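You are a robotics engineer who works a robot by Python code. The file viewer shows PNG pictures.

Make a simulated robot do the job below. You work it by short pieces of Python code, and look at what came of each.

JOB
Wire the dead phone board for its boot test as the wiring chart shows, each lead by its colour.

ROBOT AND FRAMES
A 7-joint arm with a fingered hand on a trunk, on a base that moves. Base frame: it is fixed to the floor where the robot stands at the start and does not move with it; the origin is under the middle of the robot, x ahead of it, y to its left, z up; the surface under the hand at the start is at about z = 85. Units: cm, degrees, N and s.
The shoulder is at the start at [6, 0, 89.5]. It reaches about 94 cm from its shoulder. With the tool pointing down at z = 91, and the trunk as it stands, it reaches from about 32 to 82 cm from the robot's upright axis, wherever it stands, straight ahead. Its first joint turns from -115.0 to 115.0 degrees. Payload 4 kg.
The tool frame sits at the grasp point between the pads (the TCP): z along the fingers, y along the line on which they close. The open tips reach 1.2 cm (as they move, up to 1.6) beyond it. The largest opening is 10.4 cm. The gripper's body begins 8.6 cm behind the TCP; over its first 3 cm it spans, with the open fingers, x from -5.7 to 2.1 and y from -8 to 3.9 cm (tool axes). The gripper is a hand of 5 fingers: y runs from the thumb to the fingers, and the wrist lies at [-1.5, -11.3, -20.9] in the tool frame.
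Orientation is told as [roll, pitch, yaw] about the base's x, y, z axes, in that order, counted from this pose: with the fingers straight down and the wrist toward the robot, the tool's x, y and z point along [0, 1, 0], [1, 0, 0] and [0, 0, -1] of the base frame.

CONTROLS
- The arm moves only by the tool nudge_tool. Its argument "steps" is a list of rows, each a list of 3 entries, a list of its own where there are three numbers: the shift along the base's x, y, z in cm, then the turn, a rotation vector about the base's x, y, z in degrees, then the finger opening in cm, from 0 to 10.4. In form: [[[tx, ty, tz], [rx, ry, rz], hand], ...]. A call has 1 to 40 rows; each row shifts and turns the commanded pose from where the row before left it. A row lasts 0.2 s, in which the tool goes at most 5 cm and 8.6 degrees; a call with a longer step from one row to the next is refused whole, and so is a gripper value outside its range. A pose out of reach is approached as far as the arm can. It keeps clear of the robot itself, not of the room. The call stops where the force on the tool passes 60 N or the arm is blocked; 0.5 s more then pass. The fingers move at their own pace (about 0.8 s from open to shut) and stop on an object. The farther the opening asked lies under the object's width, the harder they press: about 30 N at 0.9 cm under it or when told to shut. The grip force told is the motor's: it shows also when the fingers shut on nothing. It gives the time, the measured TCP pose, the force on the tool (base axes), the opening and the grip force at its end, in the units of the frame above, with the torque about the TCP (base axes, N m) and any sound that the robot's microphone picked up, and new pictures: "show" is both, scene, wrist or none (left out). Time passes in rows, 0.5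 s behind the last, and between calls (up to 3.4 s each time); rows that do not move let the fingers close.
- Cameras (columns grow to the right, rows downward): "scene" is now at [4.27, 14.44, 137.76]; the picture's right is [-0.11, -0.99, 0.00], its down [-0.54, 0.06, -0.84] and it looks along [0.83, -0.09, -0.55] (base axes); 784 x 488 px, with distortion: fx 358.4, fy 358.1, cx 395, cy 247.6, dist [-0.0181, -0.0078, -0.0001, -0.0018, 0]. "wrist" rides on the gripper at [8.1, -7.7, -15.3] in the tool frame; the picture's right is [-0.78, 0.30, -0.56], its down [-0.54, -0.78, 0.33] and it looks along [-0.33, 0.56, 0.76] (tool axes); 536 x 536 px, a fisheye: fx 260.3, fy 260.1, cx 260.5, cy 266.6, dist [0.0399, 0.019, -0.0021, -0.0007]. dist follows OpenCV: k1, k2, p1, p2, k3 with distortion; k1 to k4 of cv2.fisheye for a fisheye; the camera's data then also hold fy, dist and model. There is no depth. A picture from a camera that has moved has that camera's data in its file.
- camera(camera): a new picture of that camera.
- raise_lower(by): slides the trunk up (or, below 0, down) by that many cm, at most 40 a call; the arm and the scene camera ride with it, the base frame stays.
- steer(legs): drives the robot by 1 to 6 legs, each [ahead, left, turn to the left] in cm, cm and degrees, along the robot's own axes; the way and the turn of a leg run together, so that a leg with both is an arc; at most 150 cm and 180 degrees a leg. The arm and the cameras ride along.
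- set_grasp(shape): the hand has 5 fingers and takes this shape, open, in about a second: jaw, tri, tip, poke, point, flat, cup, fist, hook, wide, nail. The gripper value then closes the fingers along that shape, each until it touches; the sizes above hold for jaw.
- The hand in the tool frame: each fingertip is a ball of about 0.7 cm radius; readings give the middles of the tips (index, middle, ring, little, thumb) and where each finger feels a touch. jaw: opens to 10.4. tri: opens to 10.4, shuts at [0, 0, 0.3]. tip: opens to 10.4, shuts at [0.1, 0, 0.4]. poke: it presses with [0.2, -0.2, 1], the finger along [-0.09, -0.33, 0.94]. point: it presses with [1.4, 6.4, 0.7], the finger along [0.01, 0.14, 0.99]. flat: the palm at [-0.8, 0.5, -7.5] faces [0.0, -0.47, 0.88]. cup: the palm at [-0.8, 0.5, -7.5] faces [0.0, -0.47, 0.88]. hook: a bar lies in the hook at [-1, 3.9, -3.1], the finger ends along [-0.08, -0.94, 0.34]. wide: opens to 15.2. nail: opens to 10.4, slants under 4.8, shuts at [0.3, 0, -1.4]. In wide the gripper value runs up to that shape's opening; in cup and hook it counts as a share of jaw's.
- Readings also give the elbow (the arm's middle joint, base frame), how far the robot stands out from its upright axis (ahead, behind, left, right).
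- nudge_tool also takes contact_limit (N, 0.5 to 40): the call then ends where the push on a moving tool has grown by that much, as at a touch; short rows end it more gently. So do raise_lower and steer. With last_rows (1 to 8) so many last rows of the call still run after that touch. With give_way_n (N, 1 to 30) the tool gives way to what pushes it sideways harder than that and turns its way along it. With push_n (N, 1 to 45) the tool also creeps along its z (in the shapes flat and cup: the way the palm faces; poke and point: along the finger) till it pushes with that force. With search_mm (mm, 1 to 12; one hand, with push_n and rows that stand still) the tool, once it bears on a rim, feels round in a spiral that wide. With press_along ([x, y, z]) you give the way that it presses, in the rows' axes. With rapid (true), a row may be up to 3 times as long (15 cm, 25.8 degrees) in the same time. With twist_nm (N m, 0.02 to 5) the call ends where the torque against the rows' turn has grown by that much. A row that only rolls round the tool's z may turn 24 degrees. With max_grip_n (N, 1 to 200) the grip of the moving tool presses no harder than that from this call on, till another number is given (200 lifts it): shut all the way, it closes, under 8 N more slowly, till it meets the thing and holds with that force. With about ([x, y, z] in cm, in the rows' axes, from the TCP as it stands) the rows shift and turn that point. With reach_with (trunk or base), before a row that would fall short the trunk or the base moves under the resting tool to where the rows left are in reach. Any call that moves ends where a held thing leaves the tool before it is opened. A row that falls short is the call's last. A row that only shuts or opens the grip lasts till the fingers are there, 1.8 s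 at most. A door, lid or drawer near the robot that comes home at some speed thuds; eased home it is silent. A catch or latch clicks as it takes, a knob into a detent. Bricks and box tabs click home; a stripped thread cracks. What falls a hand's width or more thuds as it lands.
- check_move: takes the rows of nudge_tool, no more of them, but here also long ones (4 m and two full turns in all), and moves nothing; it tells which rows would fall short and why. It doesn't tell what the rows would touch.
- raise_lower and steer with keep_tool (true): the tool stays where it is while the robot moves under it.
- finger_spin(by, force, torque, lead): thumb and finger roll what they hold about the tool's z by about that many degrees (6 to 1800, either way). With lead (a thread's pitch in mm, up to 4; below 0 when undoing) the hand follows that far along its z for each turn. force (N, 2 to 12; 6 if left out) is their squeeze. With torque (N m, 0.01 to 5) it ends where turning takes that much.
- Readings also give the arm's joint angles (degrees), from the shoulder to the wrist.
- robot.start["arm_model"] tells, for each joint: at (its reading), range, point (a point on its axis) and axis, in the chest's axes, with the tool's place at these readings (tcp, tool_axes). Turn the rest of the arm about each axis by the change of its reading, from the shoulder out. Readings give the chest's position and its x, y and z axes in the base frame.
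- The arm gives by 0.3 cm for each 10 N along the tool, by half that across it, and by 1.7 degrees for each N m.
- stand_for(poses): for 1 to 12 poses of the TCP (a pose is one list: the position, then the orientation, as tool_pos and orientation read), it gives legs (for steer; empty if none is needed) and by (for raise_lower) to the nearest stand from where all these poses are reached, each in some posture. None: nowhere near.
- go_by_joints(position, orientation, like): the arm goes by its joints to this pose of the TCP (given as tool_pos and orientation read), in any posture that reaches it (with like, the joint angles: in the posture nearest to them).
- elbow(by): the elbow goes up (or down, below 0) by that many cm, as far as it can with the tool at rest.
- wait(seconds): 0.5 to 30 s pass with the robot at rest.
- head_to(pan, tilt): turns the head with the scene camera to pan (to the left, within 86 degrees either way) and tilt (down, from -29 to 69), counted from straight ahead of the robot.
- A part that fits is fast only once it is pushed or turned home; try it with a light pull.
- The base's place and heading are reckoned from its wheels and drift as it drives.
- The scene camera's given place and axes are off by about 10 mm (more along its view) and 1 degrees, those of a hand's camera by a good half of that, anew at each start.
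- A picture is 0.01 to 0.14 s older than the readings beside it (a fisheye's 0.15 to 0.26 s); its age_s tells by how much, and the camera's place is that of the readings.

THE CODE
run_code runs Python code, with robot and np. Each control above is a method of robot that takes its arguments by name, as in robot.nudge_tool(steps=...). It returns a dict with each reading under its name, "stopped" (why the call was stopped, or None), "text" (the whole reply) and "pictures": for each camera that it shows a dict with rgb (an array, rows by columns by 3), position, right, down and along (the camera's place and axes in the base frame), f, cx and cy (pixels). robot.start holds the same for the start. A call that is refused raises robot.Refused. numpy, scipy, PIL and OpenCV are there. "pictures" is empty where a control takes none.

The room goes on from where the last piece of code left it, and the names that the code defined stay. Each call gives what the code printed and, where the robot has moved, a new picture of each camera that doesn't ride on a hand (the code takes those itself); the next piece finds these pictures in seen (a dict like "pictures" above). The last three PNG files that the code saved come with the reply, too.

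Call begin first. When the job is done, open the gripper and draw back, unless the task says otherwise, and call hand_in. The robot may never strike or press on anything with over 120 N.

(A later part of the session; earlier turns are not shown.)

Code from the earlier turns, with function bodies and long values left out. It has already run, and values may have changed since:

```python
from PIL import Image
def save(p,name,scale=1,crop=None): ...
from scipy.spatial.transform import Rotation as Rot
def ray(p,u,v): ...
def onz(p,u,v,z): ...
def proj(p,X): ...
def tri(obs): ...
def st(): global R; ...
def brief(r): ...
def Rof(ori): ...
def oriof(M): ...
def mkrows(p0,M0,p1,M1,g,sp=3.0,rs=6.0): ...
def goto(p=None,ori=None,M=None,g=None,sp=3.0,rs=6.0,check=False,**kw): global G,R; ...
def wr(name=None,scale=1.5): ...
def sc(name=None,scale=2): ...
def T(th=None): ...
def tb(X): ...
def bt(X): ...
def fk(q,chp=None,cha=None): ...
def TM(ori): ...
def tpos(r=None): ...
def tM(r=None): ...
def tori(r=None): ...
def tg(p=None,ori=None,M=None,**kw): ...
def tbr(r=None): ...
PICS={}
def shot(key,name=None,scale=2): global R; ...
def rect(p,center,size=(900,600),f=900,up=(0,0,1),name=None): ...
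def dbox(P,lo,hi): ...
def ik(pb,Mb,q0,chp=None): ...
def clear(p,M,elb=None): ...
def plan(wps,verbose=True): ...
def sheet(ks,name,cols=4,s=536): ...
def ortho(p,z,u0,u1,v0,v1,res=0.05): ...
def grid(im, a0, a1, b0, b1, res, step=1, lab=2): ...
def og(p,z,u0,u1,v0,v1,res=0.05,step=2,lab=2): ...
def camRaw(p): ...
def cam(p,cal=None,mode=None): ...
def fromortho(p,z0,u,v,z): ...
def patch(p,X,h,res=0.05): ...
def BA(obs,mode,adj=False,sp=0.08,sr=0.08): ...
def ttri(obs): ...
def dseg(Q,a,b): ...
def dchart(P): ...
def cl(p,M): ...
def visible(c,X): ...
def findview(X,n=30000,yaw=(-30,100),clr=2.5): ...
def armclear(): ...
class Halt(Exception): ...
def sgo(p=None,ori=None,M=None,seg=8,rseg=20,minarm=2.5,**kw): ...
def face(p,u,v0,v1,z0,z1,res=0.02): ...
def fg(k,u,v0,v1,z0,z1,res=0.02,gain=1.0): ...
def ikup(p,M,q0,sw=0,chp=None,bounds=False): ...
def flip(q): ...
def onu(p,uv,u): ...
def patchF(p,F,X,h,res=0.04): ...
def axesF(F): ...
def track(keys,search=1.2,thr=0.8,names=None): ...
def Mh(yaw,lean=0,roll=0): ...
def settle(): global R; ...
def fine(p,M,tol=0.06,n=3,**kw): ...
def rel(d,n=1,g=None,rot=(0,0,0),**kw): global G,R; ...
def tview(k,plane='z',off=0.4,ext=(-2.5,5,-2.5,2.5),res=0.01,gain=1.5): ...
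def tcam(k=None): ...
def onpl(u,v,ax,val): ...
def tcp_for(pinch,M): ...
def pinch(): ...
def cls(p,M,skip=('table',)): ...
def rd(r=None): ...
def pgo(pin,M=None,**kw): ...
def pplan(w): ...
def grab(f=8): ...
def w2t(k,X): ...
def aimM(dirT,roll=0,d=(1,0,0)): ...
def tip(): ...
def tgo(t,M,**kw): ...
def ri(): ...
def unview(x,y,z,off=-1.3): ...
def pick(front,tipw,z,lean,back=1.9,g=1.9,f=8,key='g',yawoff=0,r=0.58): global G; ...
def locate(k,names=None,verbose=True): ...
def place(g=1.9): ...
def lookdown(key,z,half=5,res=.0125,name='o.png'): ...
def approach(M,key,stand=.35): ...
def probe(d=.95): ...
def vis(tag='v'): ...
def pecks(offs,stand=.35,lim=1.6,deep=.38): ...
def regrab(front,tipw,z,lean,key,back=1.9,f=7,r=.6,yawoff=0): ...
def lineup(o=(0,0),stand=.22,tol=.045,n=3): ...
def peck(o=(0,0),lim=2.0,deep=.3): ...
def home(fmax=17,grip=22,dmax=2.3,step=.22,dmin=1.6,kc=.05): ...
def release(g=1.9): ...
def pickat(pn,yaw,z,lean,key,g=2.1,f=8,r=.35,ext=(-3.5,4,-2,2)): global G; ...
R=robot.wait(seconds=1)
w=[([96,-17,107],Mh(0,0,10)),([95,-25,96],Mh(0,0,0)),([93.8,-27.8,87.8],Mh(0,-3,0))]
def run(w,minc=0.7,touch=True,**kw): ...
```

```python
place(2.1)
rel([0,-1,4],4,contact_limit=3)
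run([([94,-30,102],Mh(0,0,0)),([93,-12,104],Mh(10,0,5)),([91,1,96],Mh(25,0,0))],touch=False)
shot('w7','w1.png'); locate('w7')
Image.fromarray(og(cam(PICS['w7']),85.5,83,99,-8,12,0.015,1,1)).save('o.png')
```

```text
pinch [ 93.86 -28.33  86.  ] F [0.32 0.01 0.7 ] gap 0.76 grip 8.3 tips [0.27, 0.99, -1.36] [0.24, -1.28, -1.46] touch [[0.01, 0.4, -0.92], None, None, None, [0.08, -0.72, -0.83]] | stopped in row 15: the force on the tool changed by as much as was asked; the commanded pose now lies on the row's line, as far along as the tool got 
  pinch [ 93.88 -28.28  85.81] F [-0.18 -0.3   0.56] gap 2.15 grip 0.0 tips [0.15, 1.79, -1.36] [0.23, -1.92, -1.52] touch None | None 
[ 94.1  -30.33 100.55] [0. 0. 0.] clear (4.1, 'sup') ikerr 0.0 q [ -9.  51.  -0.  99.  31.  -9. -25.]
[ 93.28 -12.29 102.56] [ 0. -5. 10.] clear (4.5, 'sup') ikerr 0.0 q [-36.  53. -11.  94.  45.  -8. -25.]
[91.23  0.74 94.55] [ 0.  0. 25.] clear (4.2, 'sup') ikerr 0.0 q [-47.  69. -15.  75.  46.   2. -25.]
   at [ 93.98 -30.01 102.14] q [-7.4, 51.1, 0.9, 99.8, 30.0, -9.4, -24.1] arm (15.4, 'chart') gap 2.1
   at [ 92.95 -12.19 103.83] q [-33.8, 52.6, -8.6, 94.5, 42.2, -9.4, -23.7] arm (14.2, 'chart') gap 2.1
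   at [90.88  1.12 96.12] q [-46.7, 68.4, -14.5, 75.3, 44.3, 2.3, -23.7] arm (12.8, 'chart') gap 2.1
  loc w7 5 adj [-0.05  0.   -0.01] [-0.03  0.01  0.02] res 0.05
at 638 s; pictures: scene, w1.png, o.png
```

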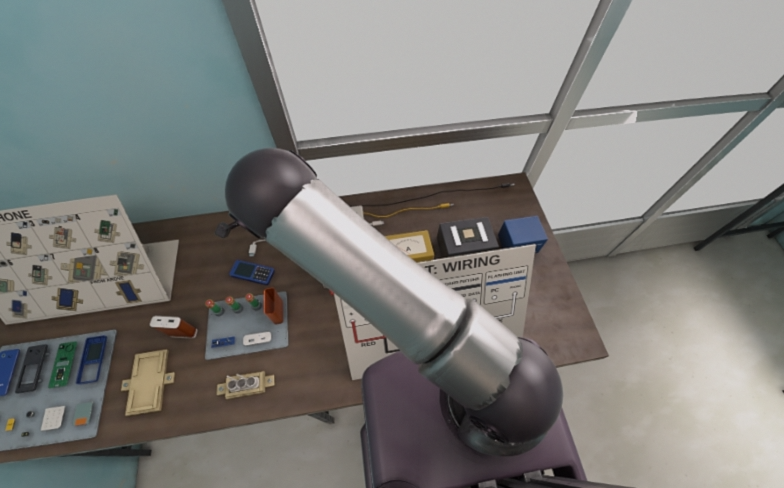

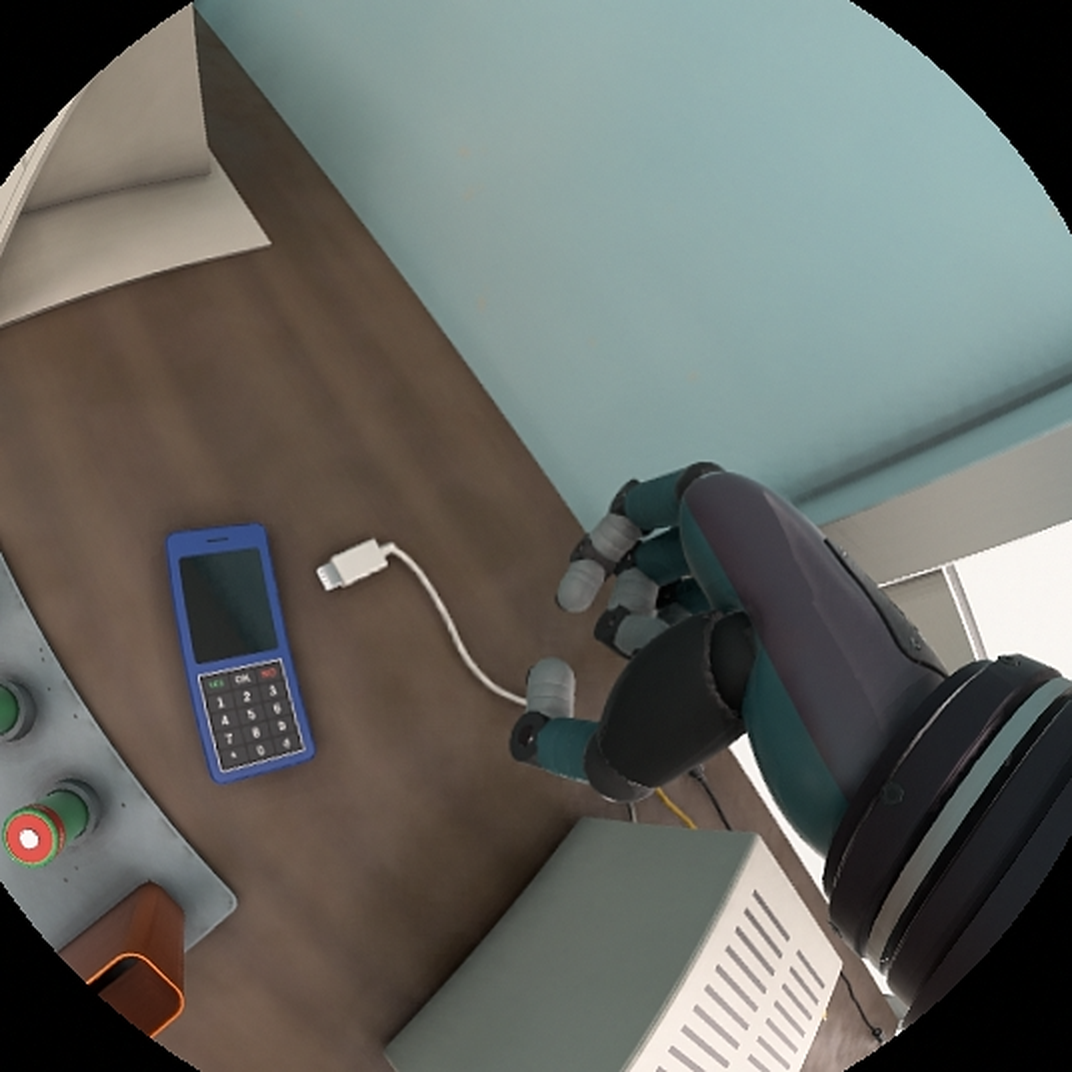

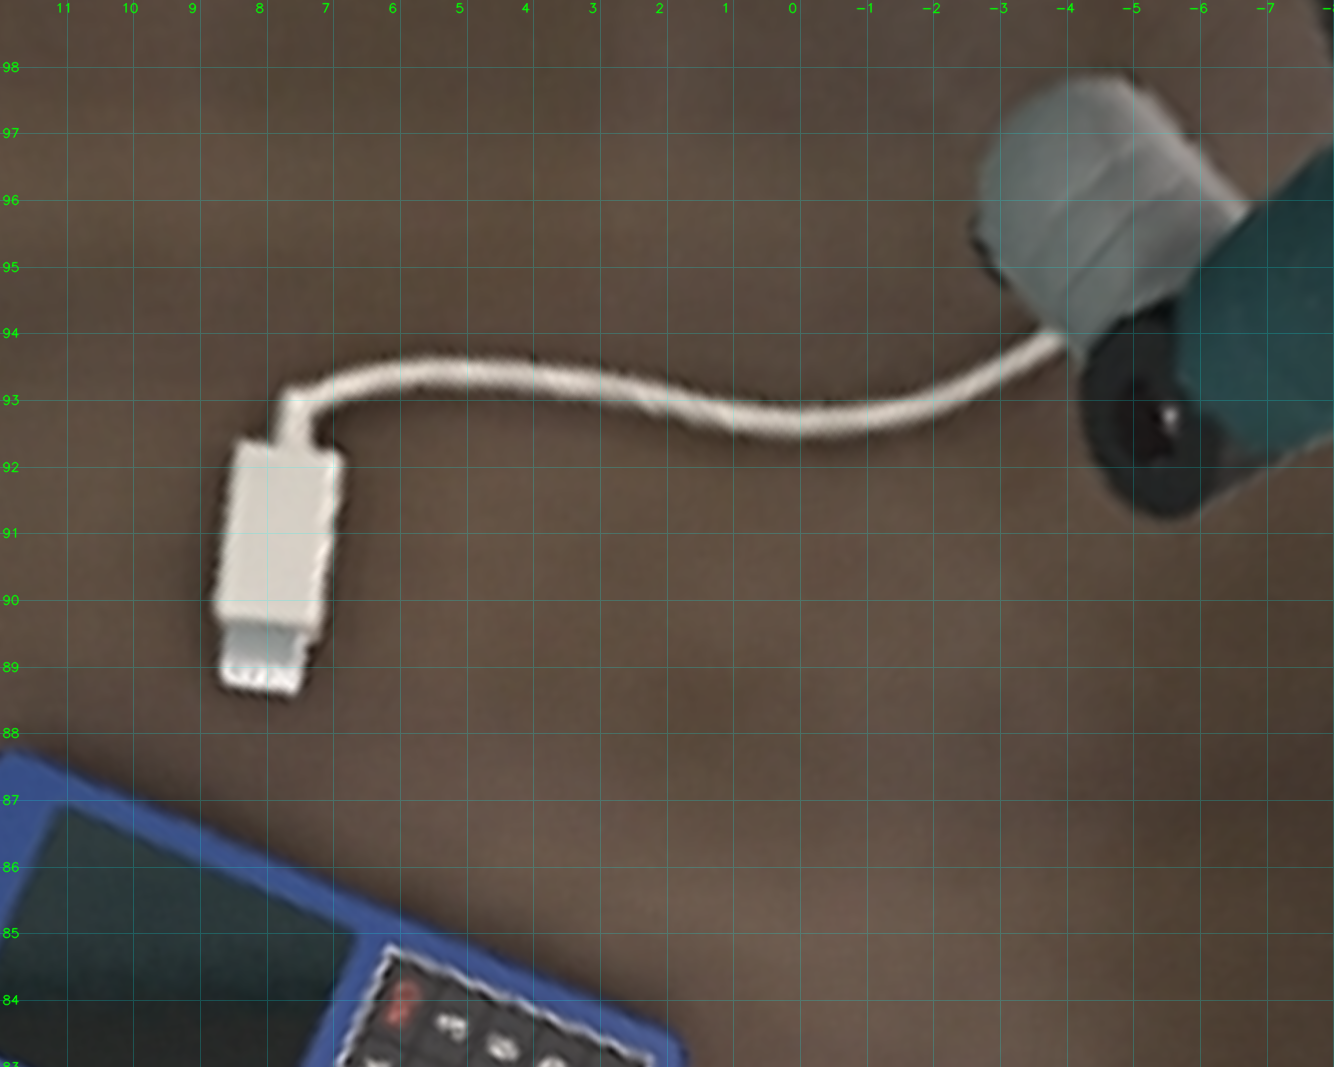

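```python
G=2.5
run([([91.4,7.76,95],Mh(83,6,0)),([91.4,7.76,90],Mh(83,6,0))],touch=False)
shot('w8'); locate('w8')
Image.fromarray(og(cam(PICS['w8']),85.8,87,95,3,12,0.008,1,1)).save('o.png'); save(PICS['w8'],'w1.png',2)
```

```text
[91.89  7.8  93.59] [-6.  0. 83.] clear (8.5, 'pb') ikerr 0.0 q [-25.  81.  23.  50.  14.  26. -74.]
[91.89  7.8  88.59] [-6.  0. 83.] clear (3.9, 'table') ikerr 0.0 q [-25.  89.  24.  44.  14.  25. -76.]
   at [91.49  7.63 94.97] q [-23.8, 81.1, 23.7, 50.7, 14.4, 25.4, -74.8] arm (14.0, 'win') gap 2.51
   at [91.22  7.7  89.95] q [-24.8, 88.0, 24.4, 45.3, 13.7, 24.2, -76.6] arm (11.1, 'sup') gap 2.51
at 643 s; pictures: scene, o.png, w1.png
```

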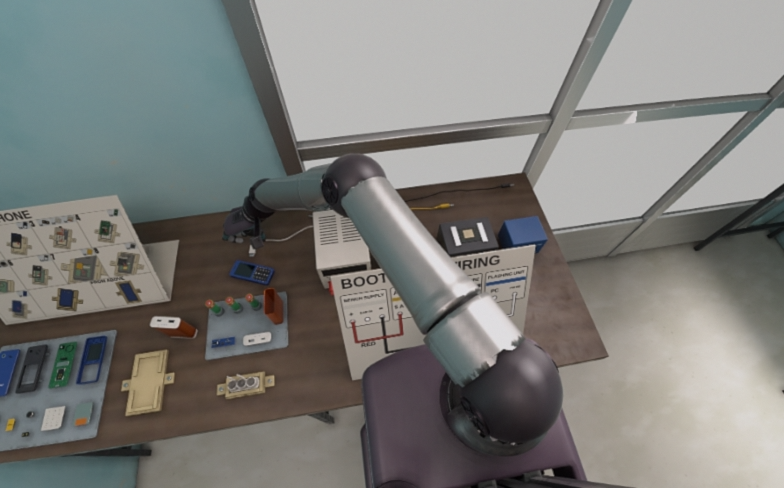

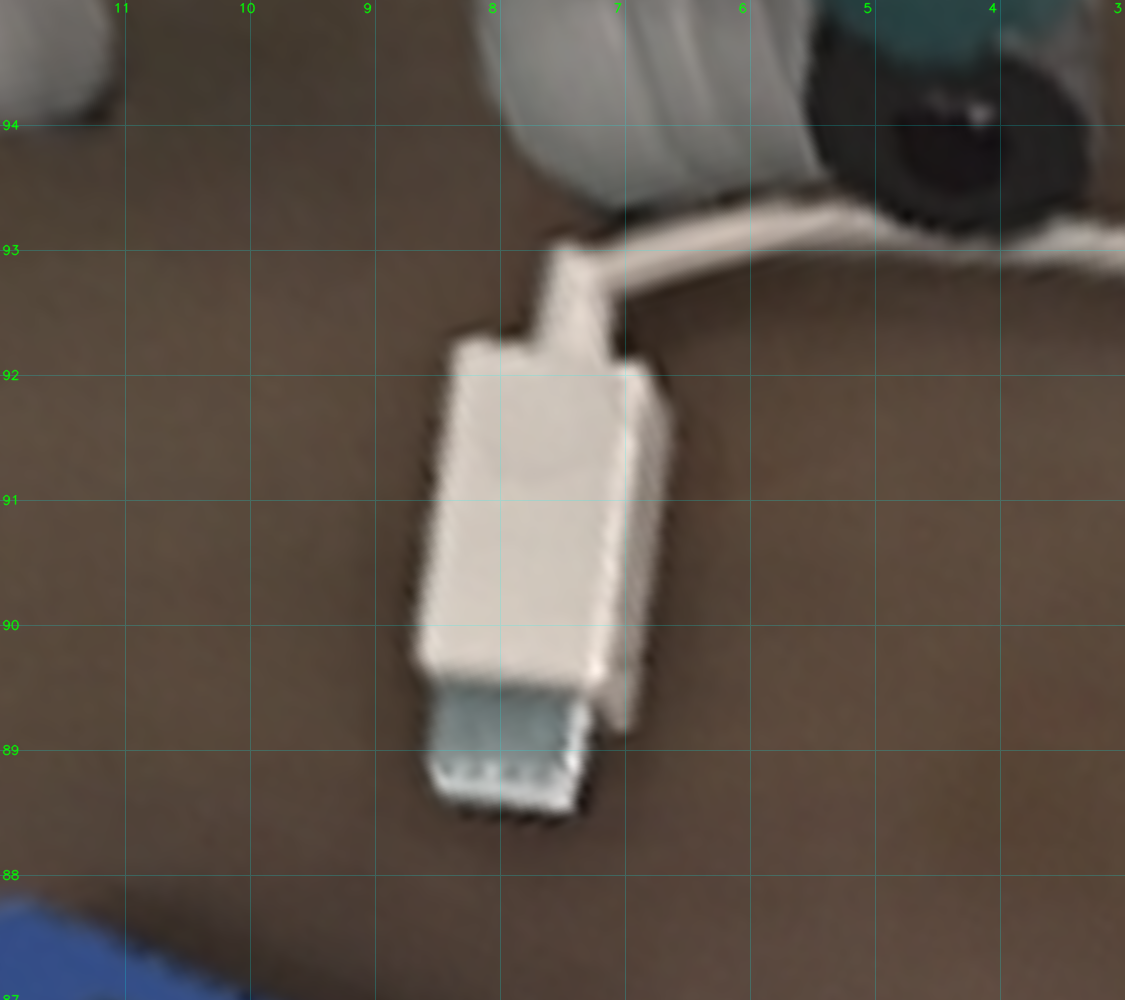

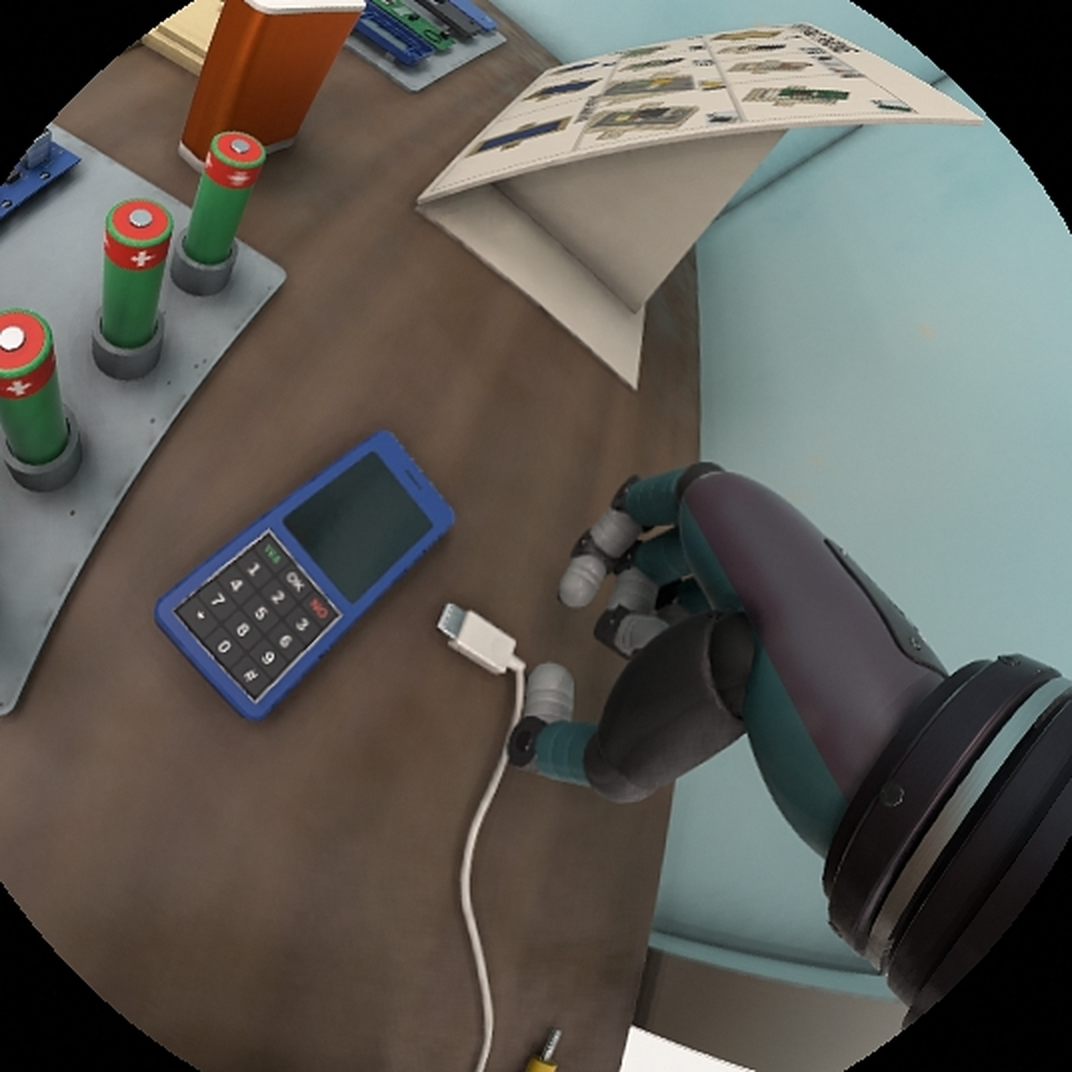

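```python
pickat((91.2,7.72),83.5,85.0,6,'w9',g=2.4,r=.75,ext=(-2.5,5,-2,2))
```

```text
{'pb': 3.5}
  pinch [91.27  7.86 86.47] F [ 0.38 -0.17 -0.02] gap 2.51 grip 0.1 tips [0.29, 1.85, -1.37] [0.2, -2.02, -1.53] touch None | None 
  pinch [91.33  7.62 85.74] F [-0.76 -0.09  1.2 ] gap 2.49 grip 0.1 tips [0.19, 1.99, -1.42] [0.2, -2.02, -1.53] touch [[0.62, 1.49, -0.63], None, None, None, None] | stopped in row 10: the force on the tool changed by as much as was asked; the commanded pose now lies on the row's line, as far along as the tool got 
  pinch [91.49  7.75 85.71] F [-0.15  0.24  3.82] gap 1.26 grip 5.1 tips [0.41, 1.36, -1.43] [0.35, -1.37, -1.46] touch [[0.35, 1.06, -1.03], None, None, None, [0.28, -0.9, -1.32]] | None 
  pinch [91.51  7.78 85.73] F [0.53 0.1  4.  ] gap 1.2 grip 7.8 tips [0.44, 1.2, -1.35] [0.34, -1.52, -1.52] touch [[0.31, 0.97, -0.98], None, None, None, [0.22, -0.89, -1.29]] | None 
  pinch [91.38  7.73 87.43] F [-0.02 -0.21  0.33] gap 1.15 grip 7.9 tips [0.43, 1.23, -1.37] [0.29, -1.43, -1.51] touch [[0.16, 0.64, -1.19], None, None, None, [0.19, -0.82, -1.21]] | None
at 655 s; pictures: scene, t.png
```

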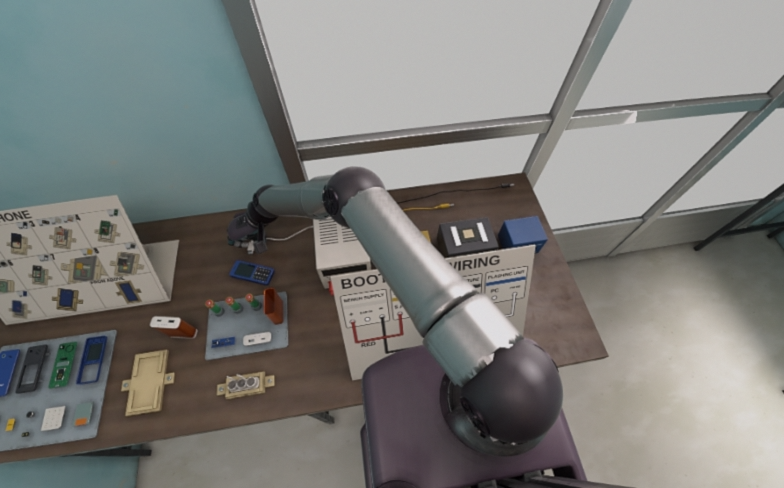

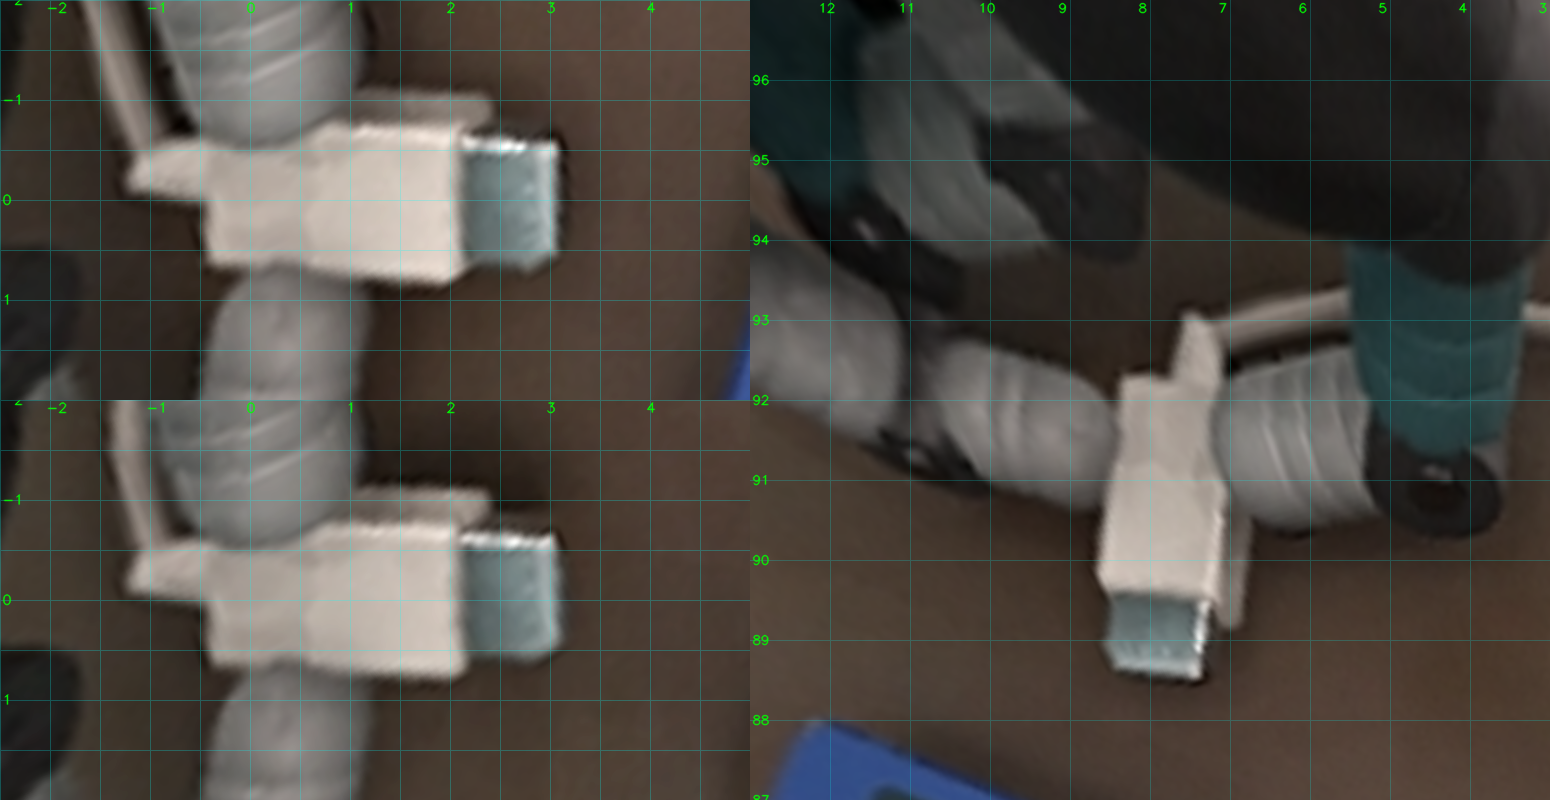

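```python
def smooth(w,v=9.0,wmax=25.0,minc=1.5,**kw):
    """one continuous move through pinch waypoints with 1.2 s ramps"""
    global R
    res=pplan(w)
    if min(r[0] for r in res)<minc or max(r[1] for r in res)>.3: raise Halt('plan too tight')
    rows=[]; p0=tpos(); M0=tM()
    for p,M1 in w:
        p1=tcp_for(p,M1); rv=Rot.from_matrix(M1@M0.T).as_rotvec(degrees=True); n=int(max(1,np.ceil(np.linalg.norm(p1-p0)/(v*.2)),np.ceil(np.linalg.norm(rv)/(wmax*.2))))
        rows+=[np.r_[(p1-p0)/n,rv/n]]*n; p0,M0=p1,M1
    A=np.array(rows); B=np.stack([np.convolve(A[:,i],np.ones(6)/6) for i in range(6)],1)
    if len(B)>40: raise Halt(f'{len(B)} rows')
    R=robot.nudge_tool(steps=[[bt(b[:3]).tolist(),bt(b[3:]).tolist(),G] for b in B],**kw)
    print('   at',pinch(),tori(),'q',R['joint angles'],'arm',armclear(),'gap',R['finger_gap'],R.get('touch'),R['stopped'])
    if R['stopped']: raise Halt(R['stopped'])
smooth([([93,5,100],Mh(65,6,0)),([95.5,-10,112],Mh(30,6,10)),([95,-24,117],Mh(5,6,20))])
smooth([([94.3,-26,126],Mh(0,6,25))],v=5)
shot('x0')
R=robot.raise_lower(by=8); tbr(); shot('x1'); s1=sc()
sheet(['x0','x1'],'sheet.png',2,800)
```

```text
[93.48  4.89 98.59] [-6. -0. 65.] clear (4.5, 'table') ikerr 0.0 q [-27.  70.  13.  61.  19.  16. -57.]
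[ 96.04 -10.24 110.63] [ -6. -10.  30.] clear (6.6, 'win') ikerr 0.0 q [-23.  45.   4.  92.  34.  -5. -43.]
[ 95.62 -24.43 115.71] [ -6. -20.   5.] clear (6.6, 'win') ikerr 0.0 q [-18.  34.   0. 108.  41. -24. -35.]
   at [ 95.05 -23.99 117.  ] [ -6.2 -19.6   5.1] q [-18.6, 33.8, -0.6, 108.1, 41.7, -22.8, -35.8] arm (20.6, 'chart') gap 1.2 [[0.18, 0.77, -1.05], None, None, None, [0.28, -0.9, -1.4]] None
[ 94.99 -26.48 124.77] [ -6. -25.  -0.] clear (7.2, 'win') ikerr 0.0 q [-25.  23.  -8. 110.  58. -22. -49.]
   at [ 94.31 -25.9  125.92] [ -5.7 -25.1   0.1] q [-24.8, 22.2, -8.0, 110.7, 55.6, -21.6, -46.1] arm (26.3, 'chart') gap 1.2 [[0.09, 0.66, -1.12], None, None, None, [0.33, -0.9, -1.37]] None
pos [ 94.96 -26.47 132.58] ori [ -5.6 -25.2   0. ] F [ 0.63  0.03 -0.3 ] gap 1.2 grip 8.0 q [-24.1, 22.3, -7.2, 110.7, 55.5, -21.8, -46.2] elb [ 50.56 -32.15 170.66] chz 138.25 stop None
at 669 s; pictures: scene, sheet.png
```

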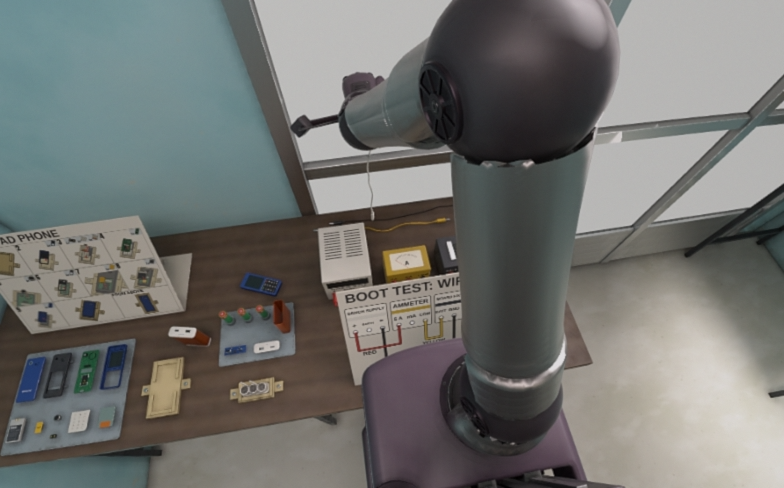

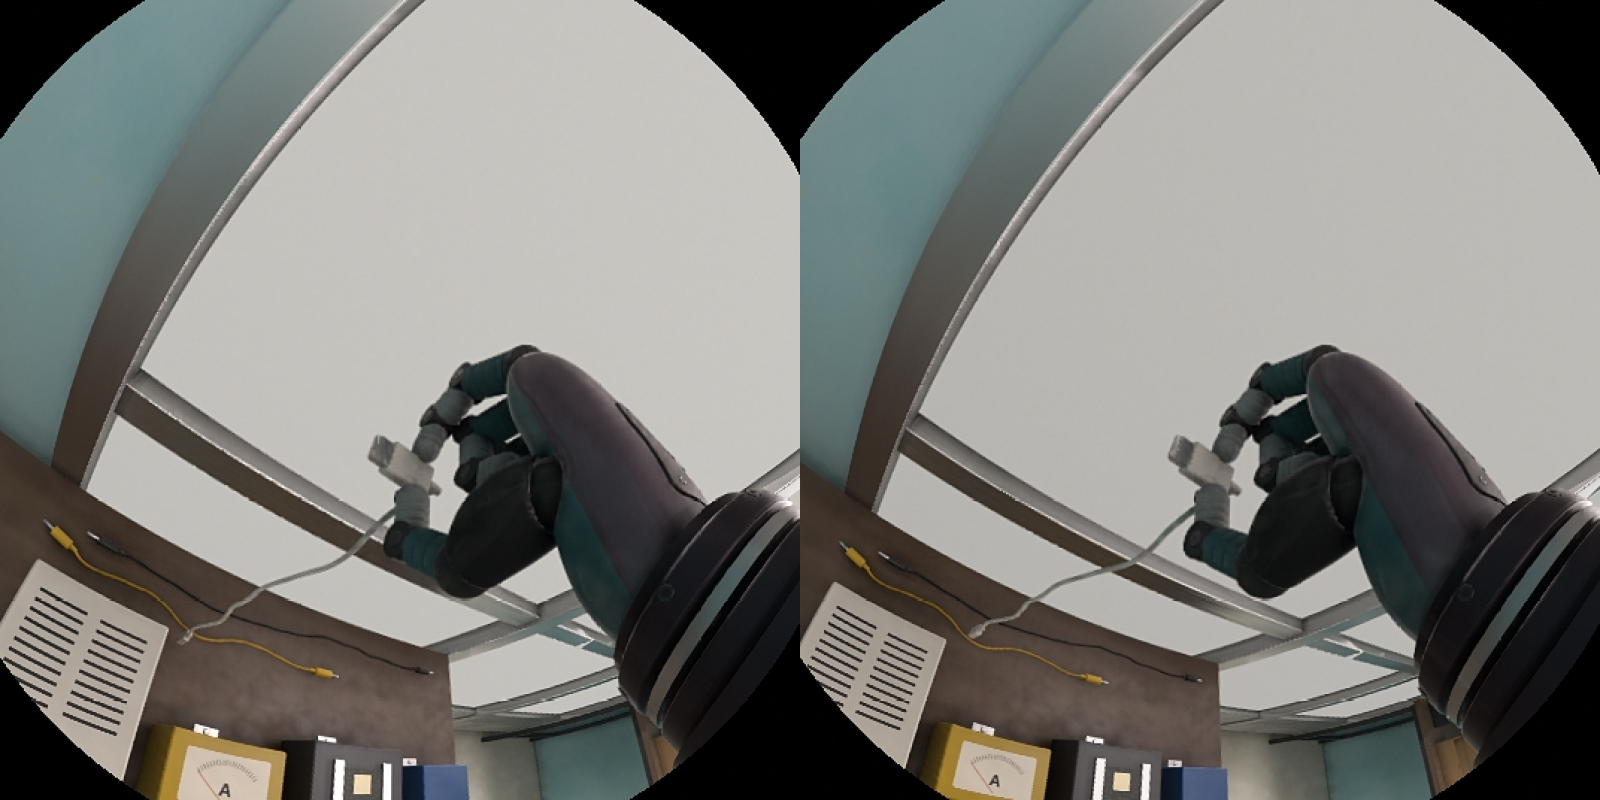

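```python
s=536/800
X,e=tri([(s1,373,220),(cam(PICS['x1']),(976-800)*s,632*s)]); print(tb(X),e)
smooth([([88,-66,134],Mh(-40,6,25))])
smooth([([61,-73,134],Mh(-80,6,20))],v=7)
shot('x2'); s1=sc()
sheet(['x2'],'sheet.png',1,1072)
```

```text
[ 95.39 -28.26  93.19] [0.08, 0.08]
[ 88.22 -66.81 132.77] [ -6. -25. -40.] clear (8.5, 'win') ikerr 0.0 q [  5.  24. -23. 110.  47. -17. -35.]
   at [ 87.96 -66.02 134.1 ] [ -6.1 -24.9 -40.2] q [3.7, 23.6, -24.5, 110.3, 47.6, -16.0, -35.3] arm (30.2, 'win') gap 1.13 [[0.27, 0.74, -1.2], None, None, None, [0.12, -0.87, -1.46]] None
[ 60.63 -73.65 132.71] [ -6. -20. -80.] clear (18.0, 'win') ikerr 0.0 q [  1.   4. -42. 132.  86. -33. -63.]
   at [ 60.72 -72.98 134.1 ] [ -5.9 -20.3 -79.9] q [-0.7, 4.1, -44.6, 132.0, 84.5, -32.0, -62.5] arm (36.4, 'chart') gap 1.14 [[0.15, 0.66, -1.2], None, None, None, [0.12, -0.87, -1.48]] None
at 684 s; pictures: scene, sheet.png
```

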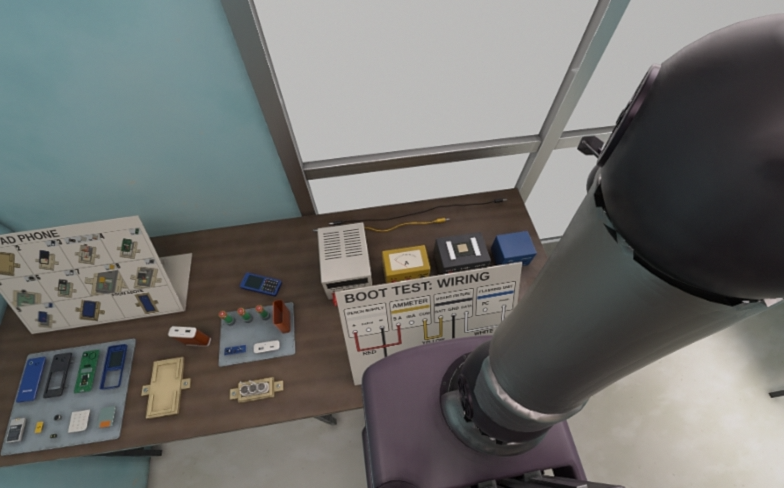

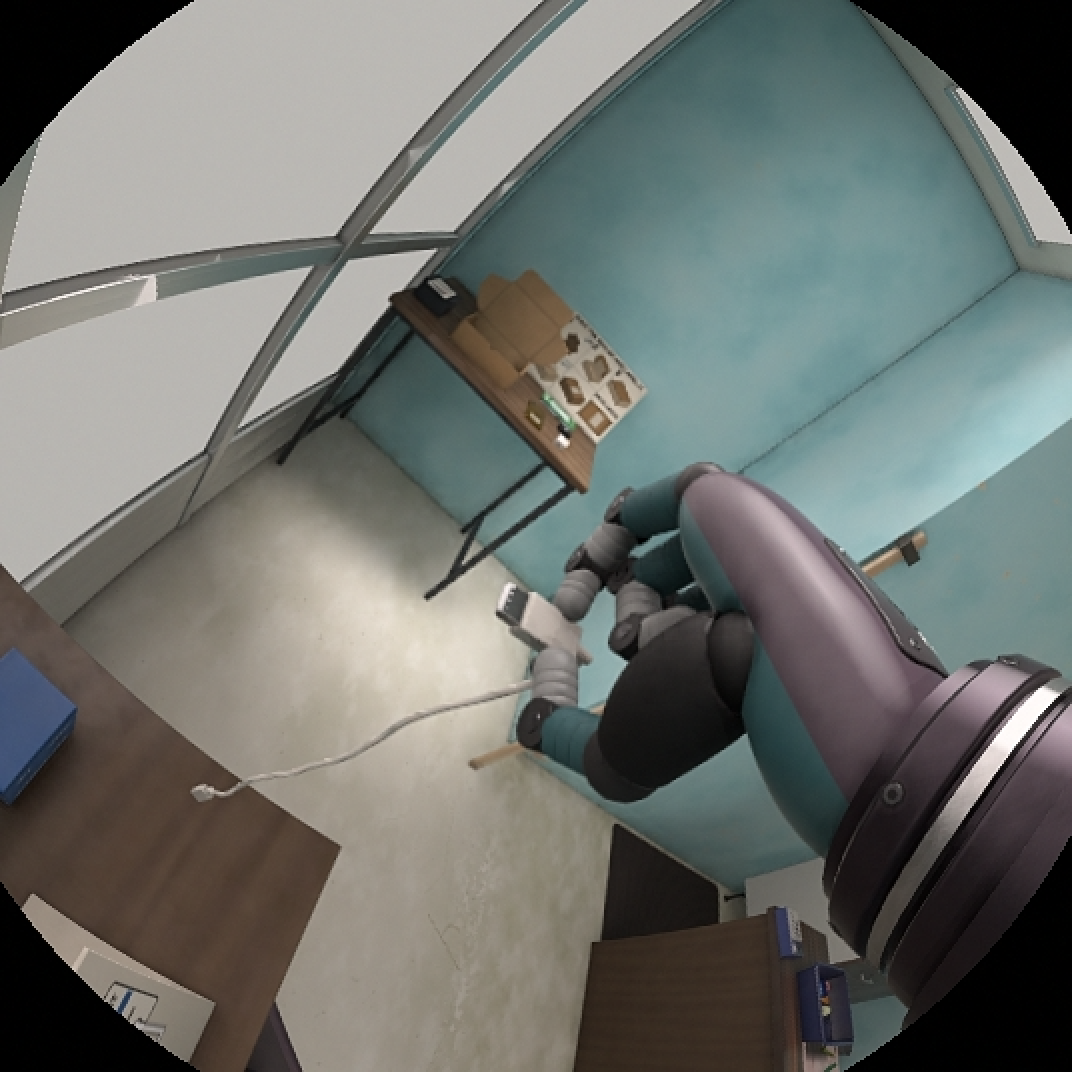

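```python
for z in (92,94,96): print(tb(onz(cam(PICS['x2']),202/2,793/2,z)))
smooth([([60,-73,127],Mh(-80,6,10))],v=5); shot('x3')
smooth([([61,-69,123],Mh(-80,6,5)),([64,-64,118],Mh(-80,6,0))],v=5); shot('x4')
sheet(['x3','x4'],'sheet.png',2,900)
```

```text
[ 62.92 -73.71  92.  ]
[ 63.15 -73.16  94.  ]
[ 63.39 -72.61  96.  ]
[ 59.59 -73.42 125.63] [ -6. -10. -80.] clear (19.5, 'chart') ikerr 0.0 q [  6.  17. -44. 131.  86. -17. -59.]
   at [ 60.15 -73.14 127.01] [ -6.3 -10.  -79.9] q [6.1, 17.3, -44.7, 130.4, 87.0, -16.7, -60.3] arm (32.4, 'chart') gap 1.13 [[0.08, 0.71, -1.2], None, None, None, [0.3, -0.9, -1.48]] None
[ 60.57 -69.3  121.61] [ -6.  -5. -80.] clear (14.2, 'chart') ikerr 0.0 q [  4.  21. -41. 133.  89. -16. -55.]
[ 63.54 -64.18 116.59] [ -6.  -0. -80.] clear (7.1, 'chart') ikerr 0.0 q [  1.  30. -34. 133.  96. -16. -50.]
   at [ 64.09 -63.86 117.89] [ -5.9   0.1 -80.1] q [1.4, 29.6, -34.0, 132.6, 95.2, -15.0, -49.5] arm (25.1, 'chart') gap 1.13 [[0.11, 0.73, -1.2], None, None, None, [0.18, -0.94, -1.51]] None
at 696 s; pictures: scene, sheet.png
```

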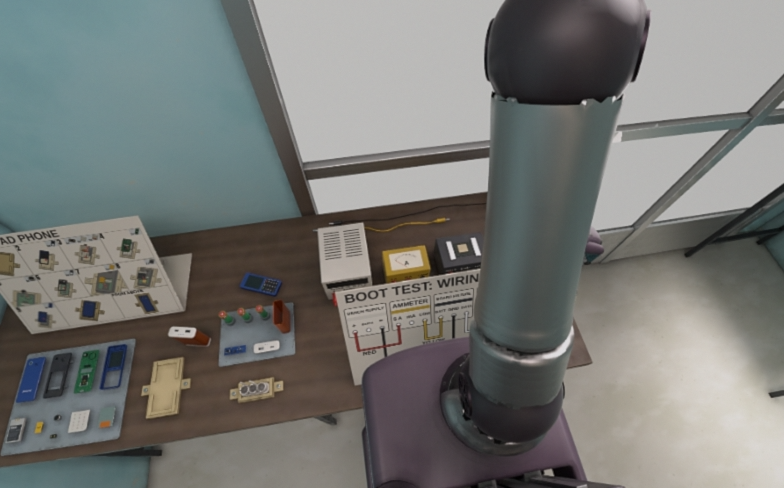

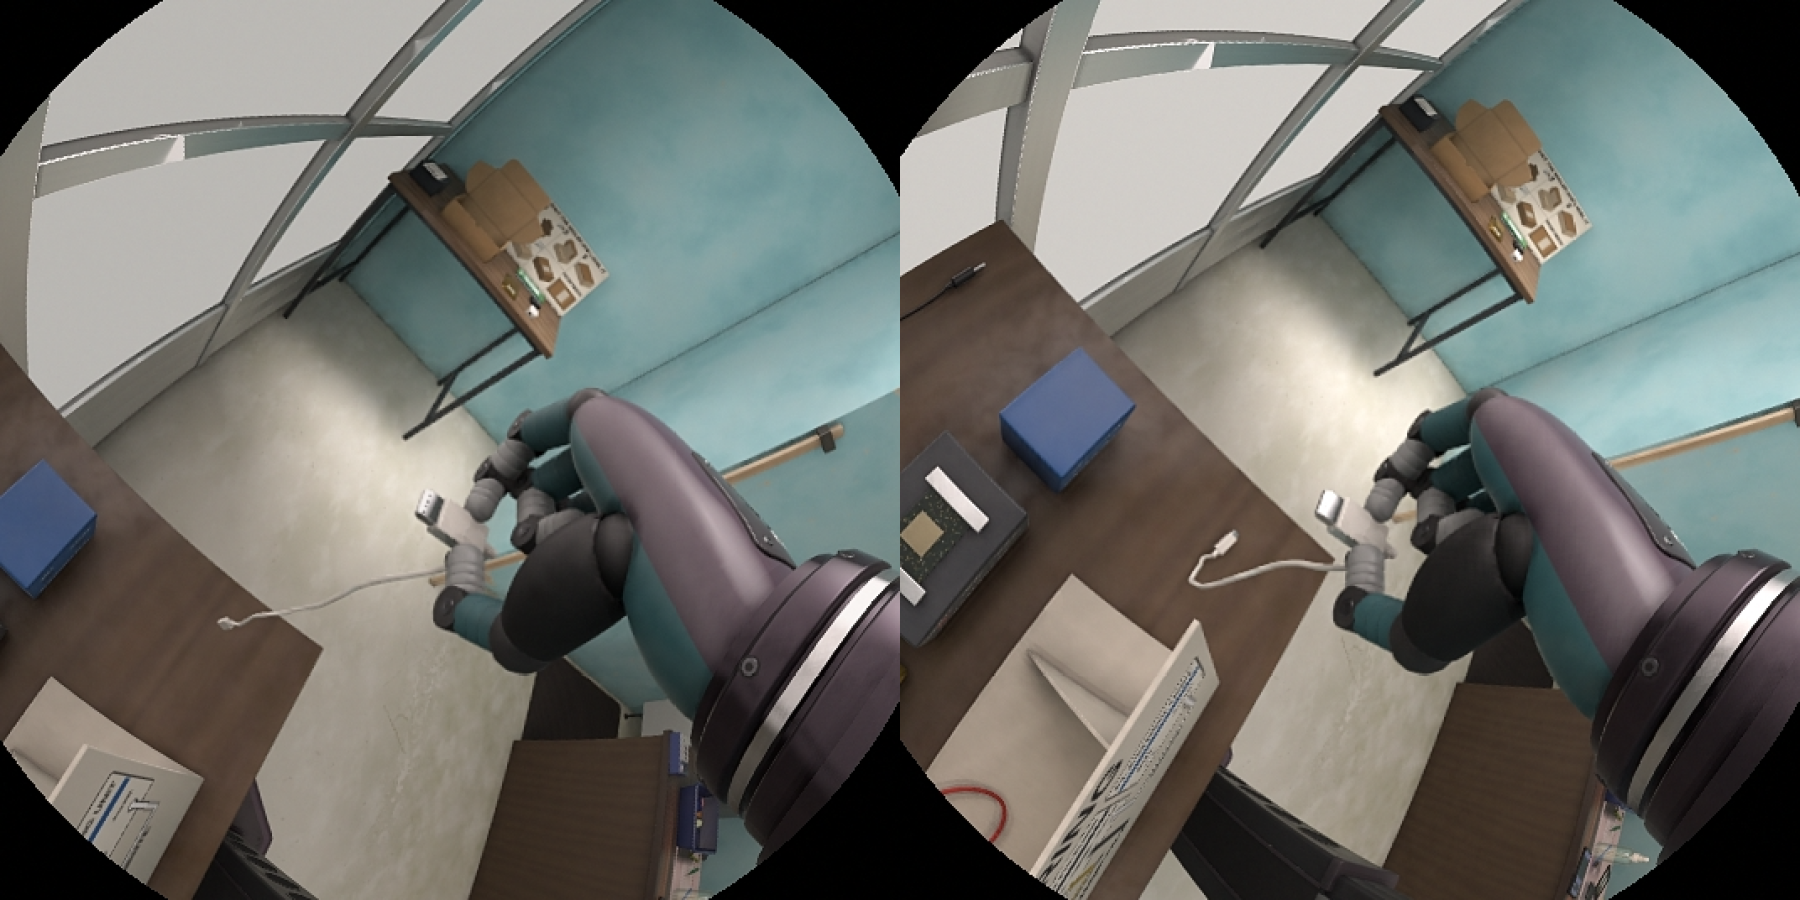

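```python
R=robot.elbow(by=5); tbr()
smooth([([73,-68,113],Mh(-85,6,0)),([79.5,-68,101],Mh(-90,6,0)),([80,-68,95],Mh(-90,6,0))],v=7,minc=1)
R=robot.elbow(by=6); tbr()
shot('x5','w1.png')
Image.fromarray(np.hstack([tview(k,off=-1.3,ext=(-2.5,5,-2,2),gain=1.1) for k in('w9b','x5')])).save('t.png')
```

```text
pos [ 63.62 -64.02 116.43] ori [ -5.9   0.2 -80.1] F [-0.04  0.22 -0.3 ] gap 1.13 grip 7.6 q [11.1, 27.2, -23.1, 132.6, 91.7, -20.2, -48.2] elb [ 53.9  -41.03 169.17] chz 138.22 stop None
[ 72.53 -68.14 111.59] [ -6.   0. -85.] clear (5.6, 'chart') ikerr 0.0 q [ 17.  43. -14. 112. 109. -26. -58.]
[ 79.02 -68.1   99.59] [ -6.   0. -90.] clear (7.8, 'fl') ikerr 0.0 q [ 16.  66. -10.  92. 114. -30. -52.]
[ 79.52 -68.1   93.59] [ -6.   0. -90.] clear (1.8, 'fl') ikerr 0.0 q [ 15.  75. -11.  85. 113. -28. -48.]
   at [ 79.86 -68.27  95.05] [ -6.1   0.1 -90.2] q [15.6, 75.4, -11.5, 85.3, 113.6, -28.0, -48.4] arm (10.3, 'chart') gap 1.14 [[0.05, 0.66, -1.22], None, None, None, [0.22, -0.92, -1.5]] None
pos [ 79.4  -68.41  93.62] ori [ -6.1   0.  -90.2] F [-0.03 -0.1   0.2 ] gap 1.14 grip 8.5 q [23.3, 74.4, -1.3, 85.3, 101.9, -35.2, -44.3] elb [ 69.45 -51.35 147.57] chz 138.14 stop None
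at 704 s; pictures: scene, w1.png, t.png
```

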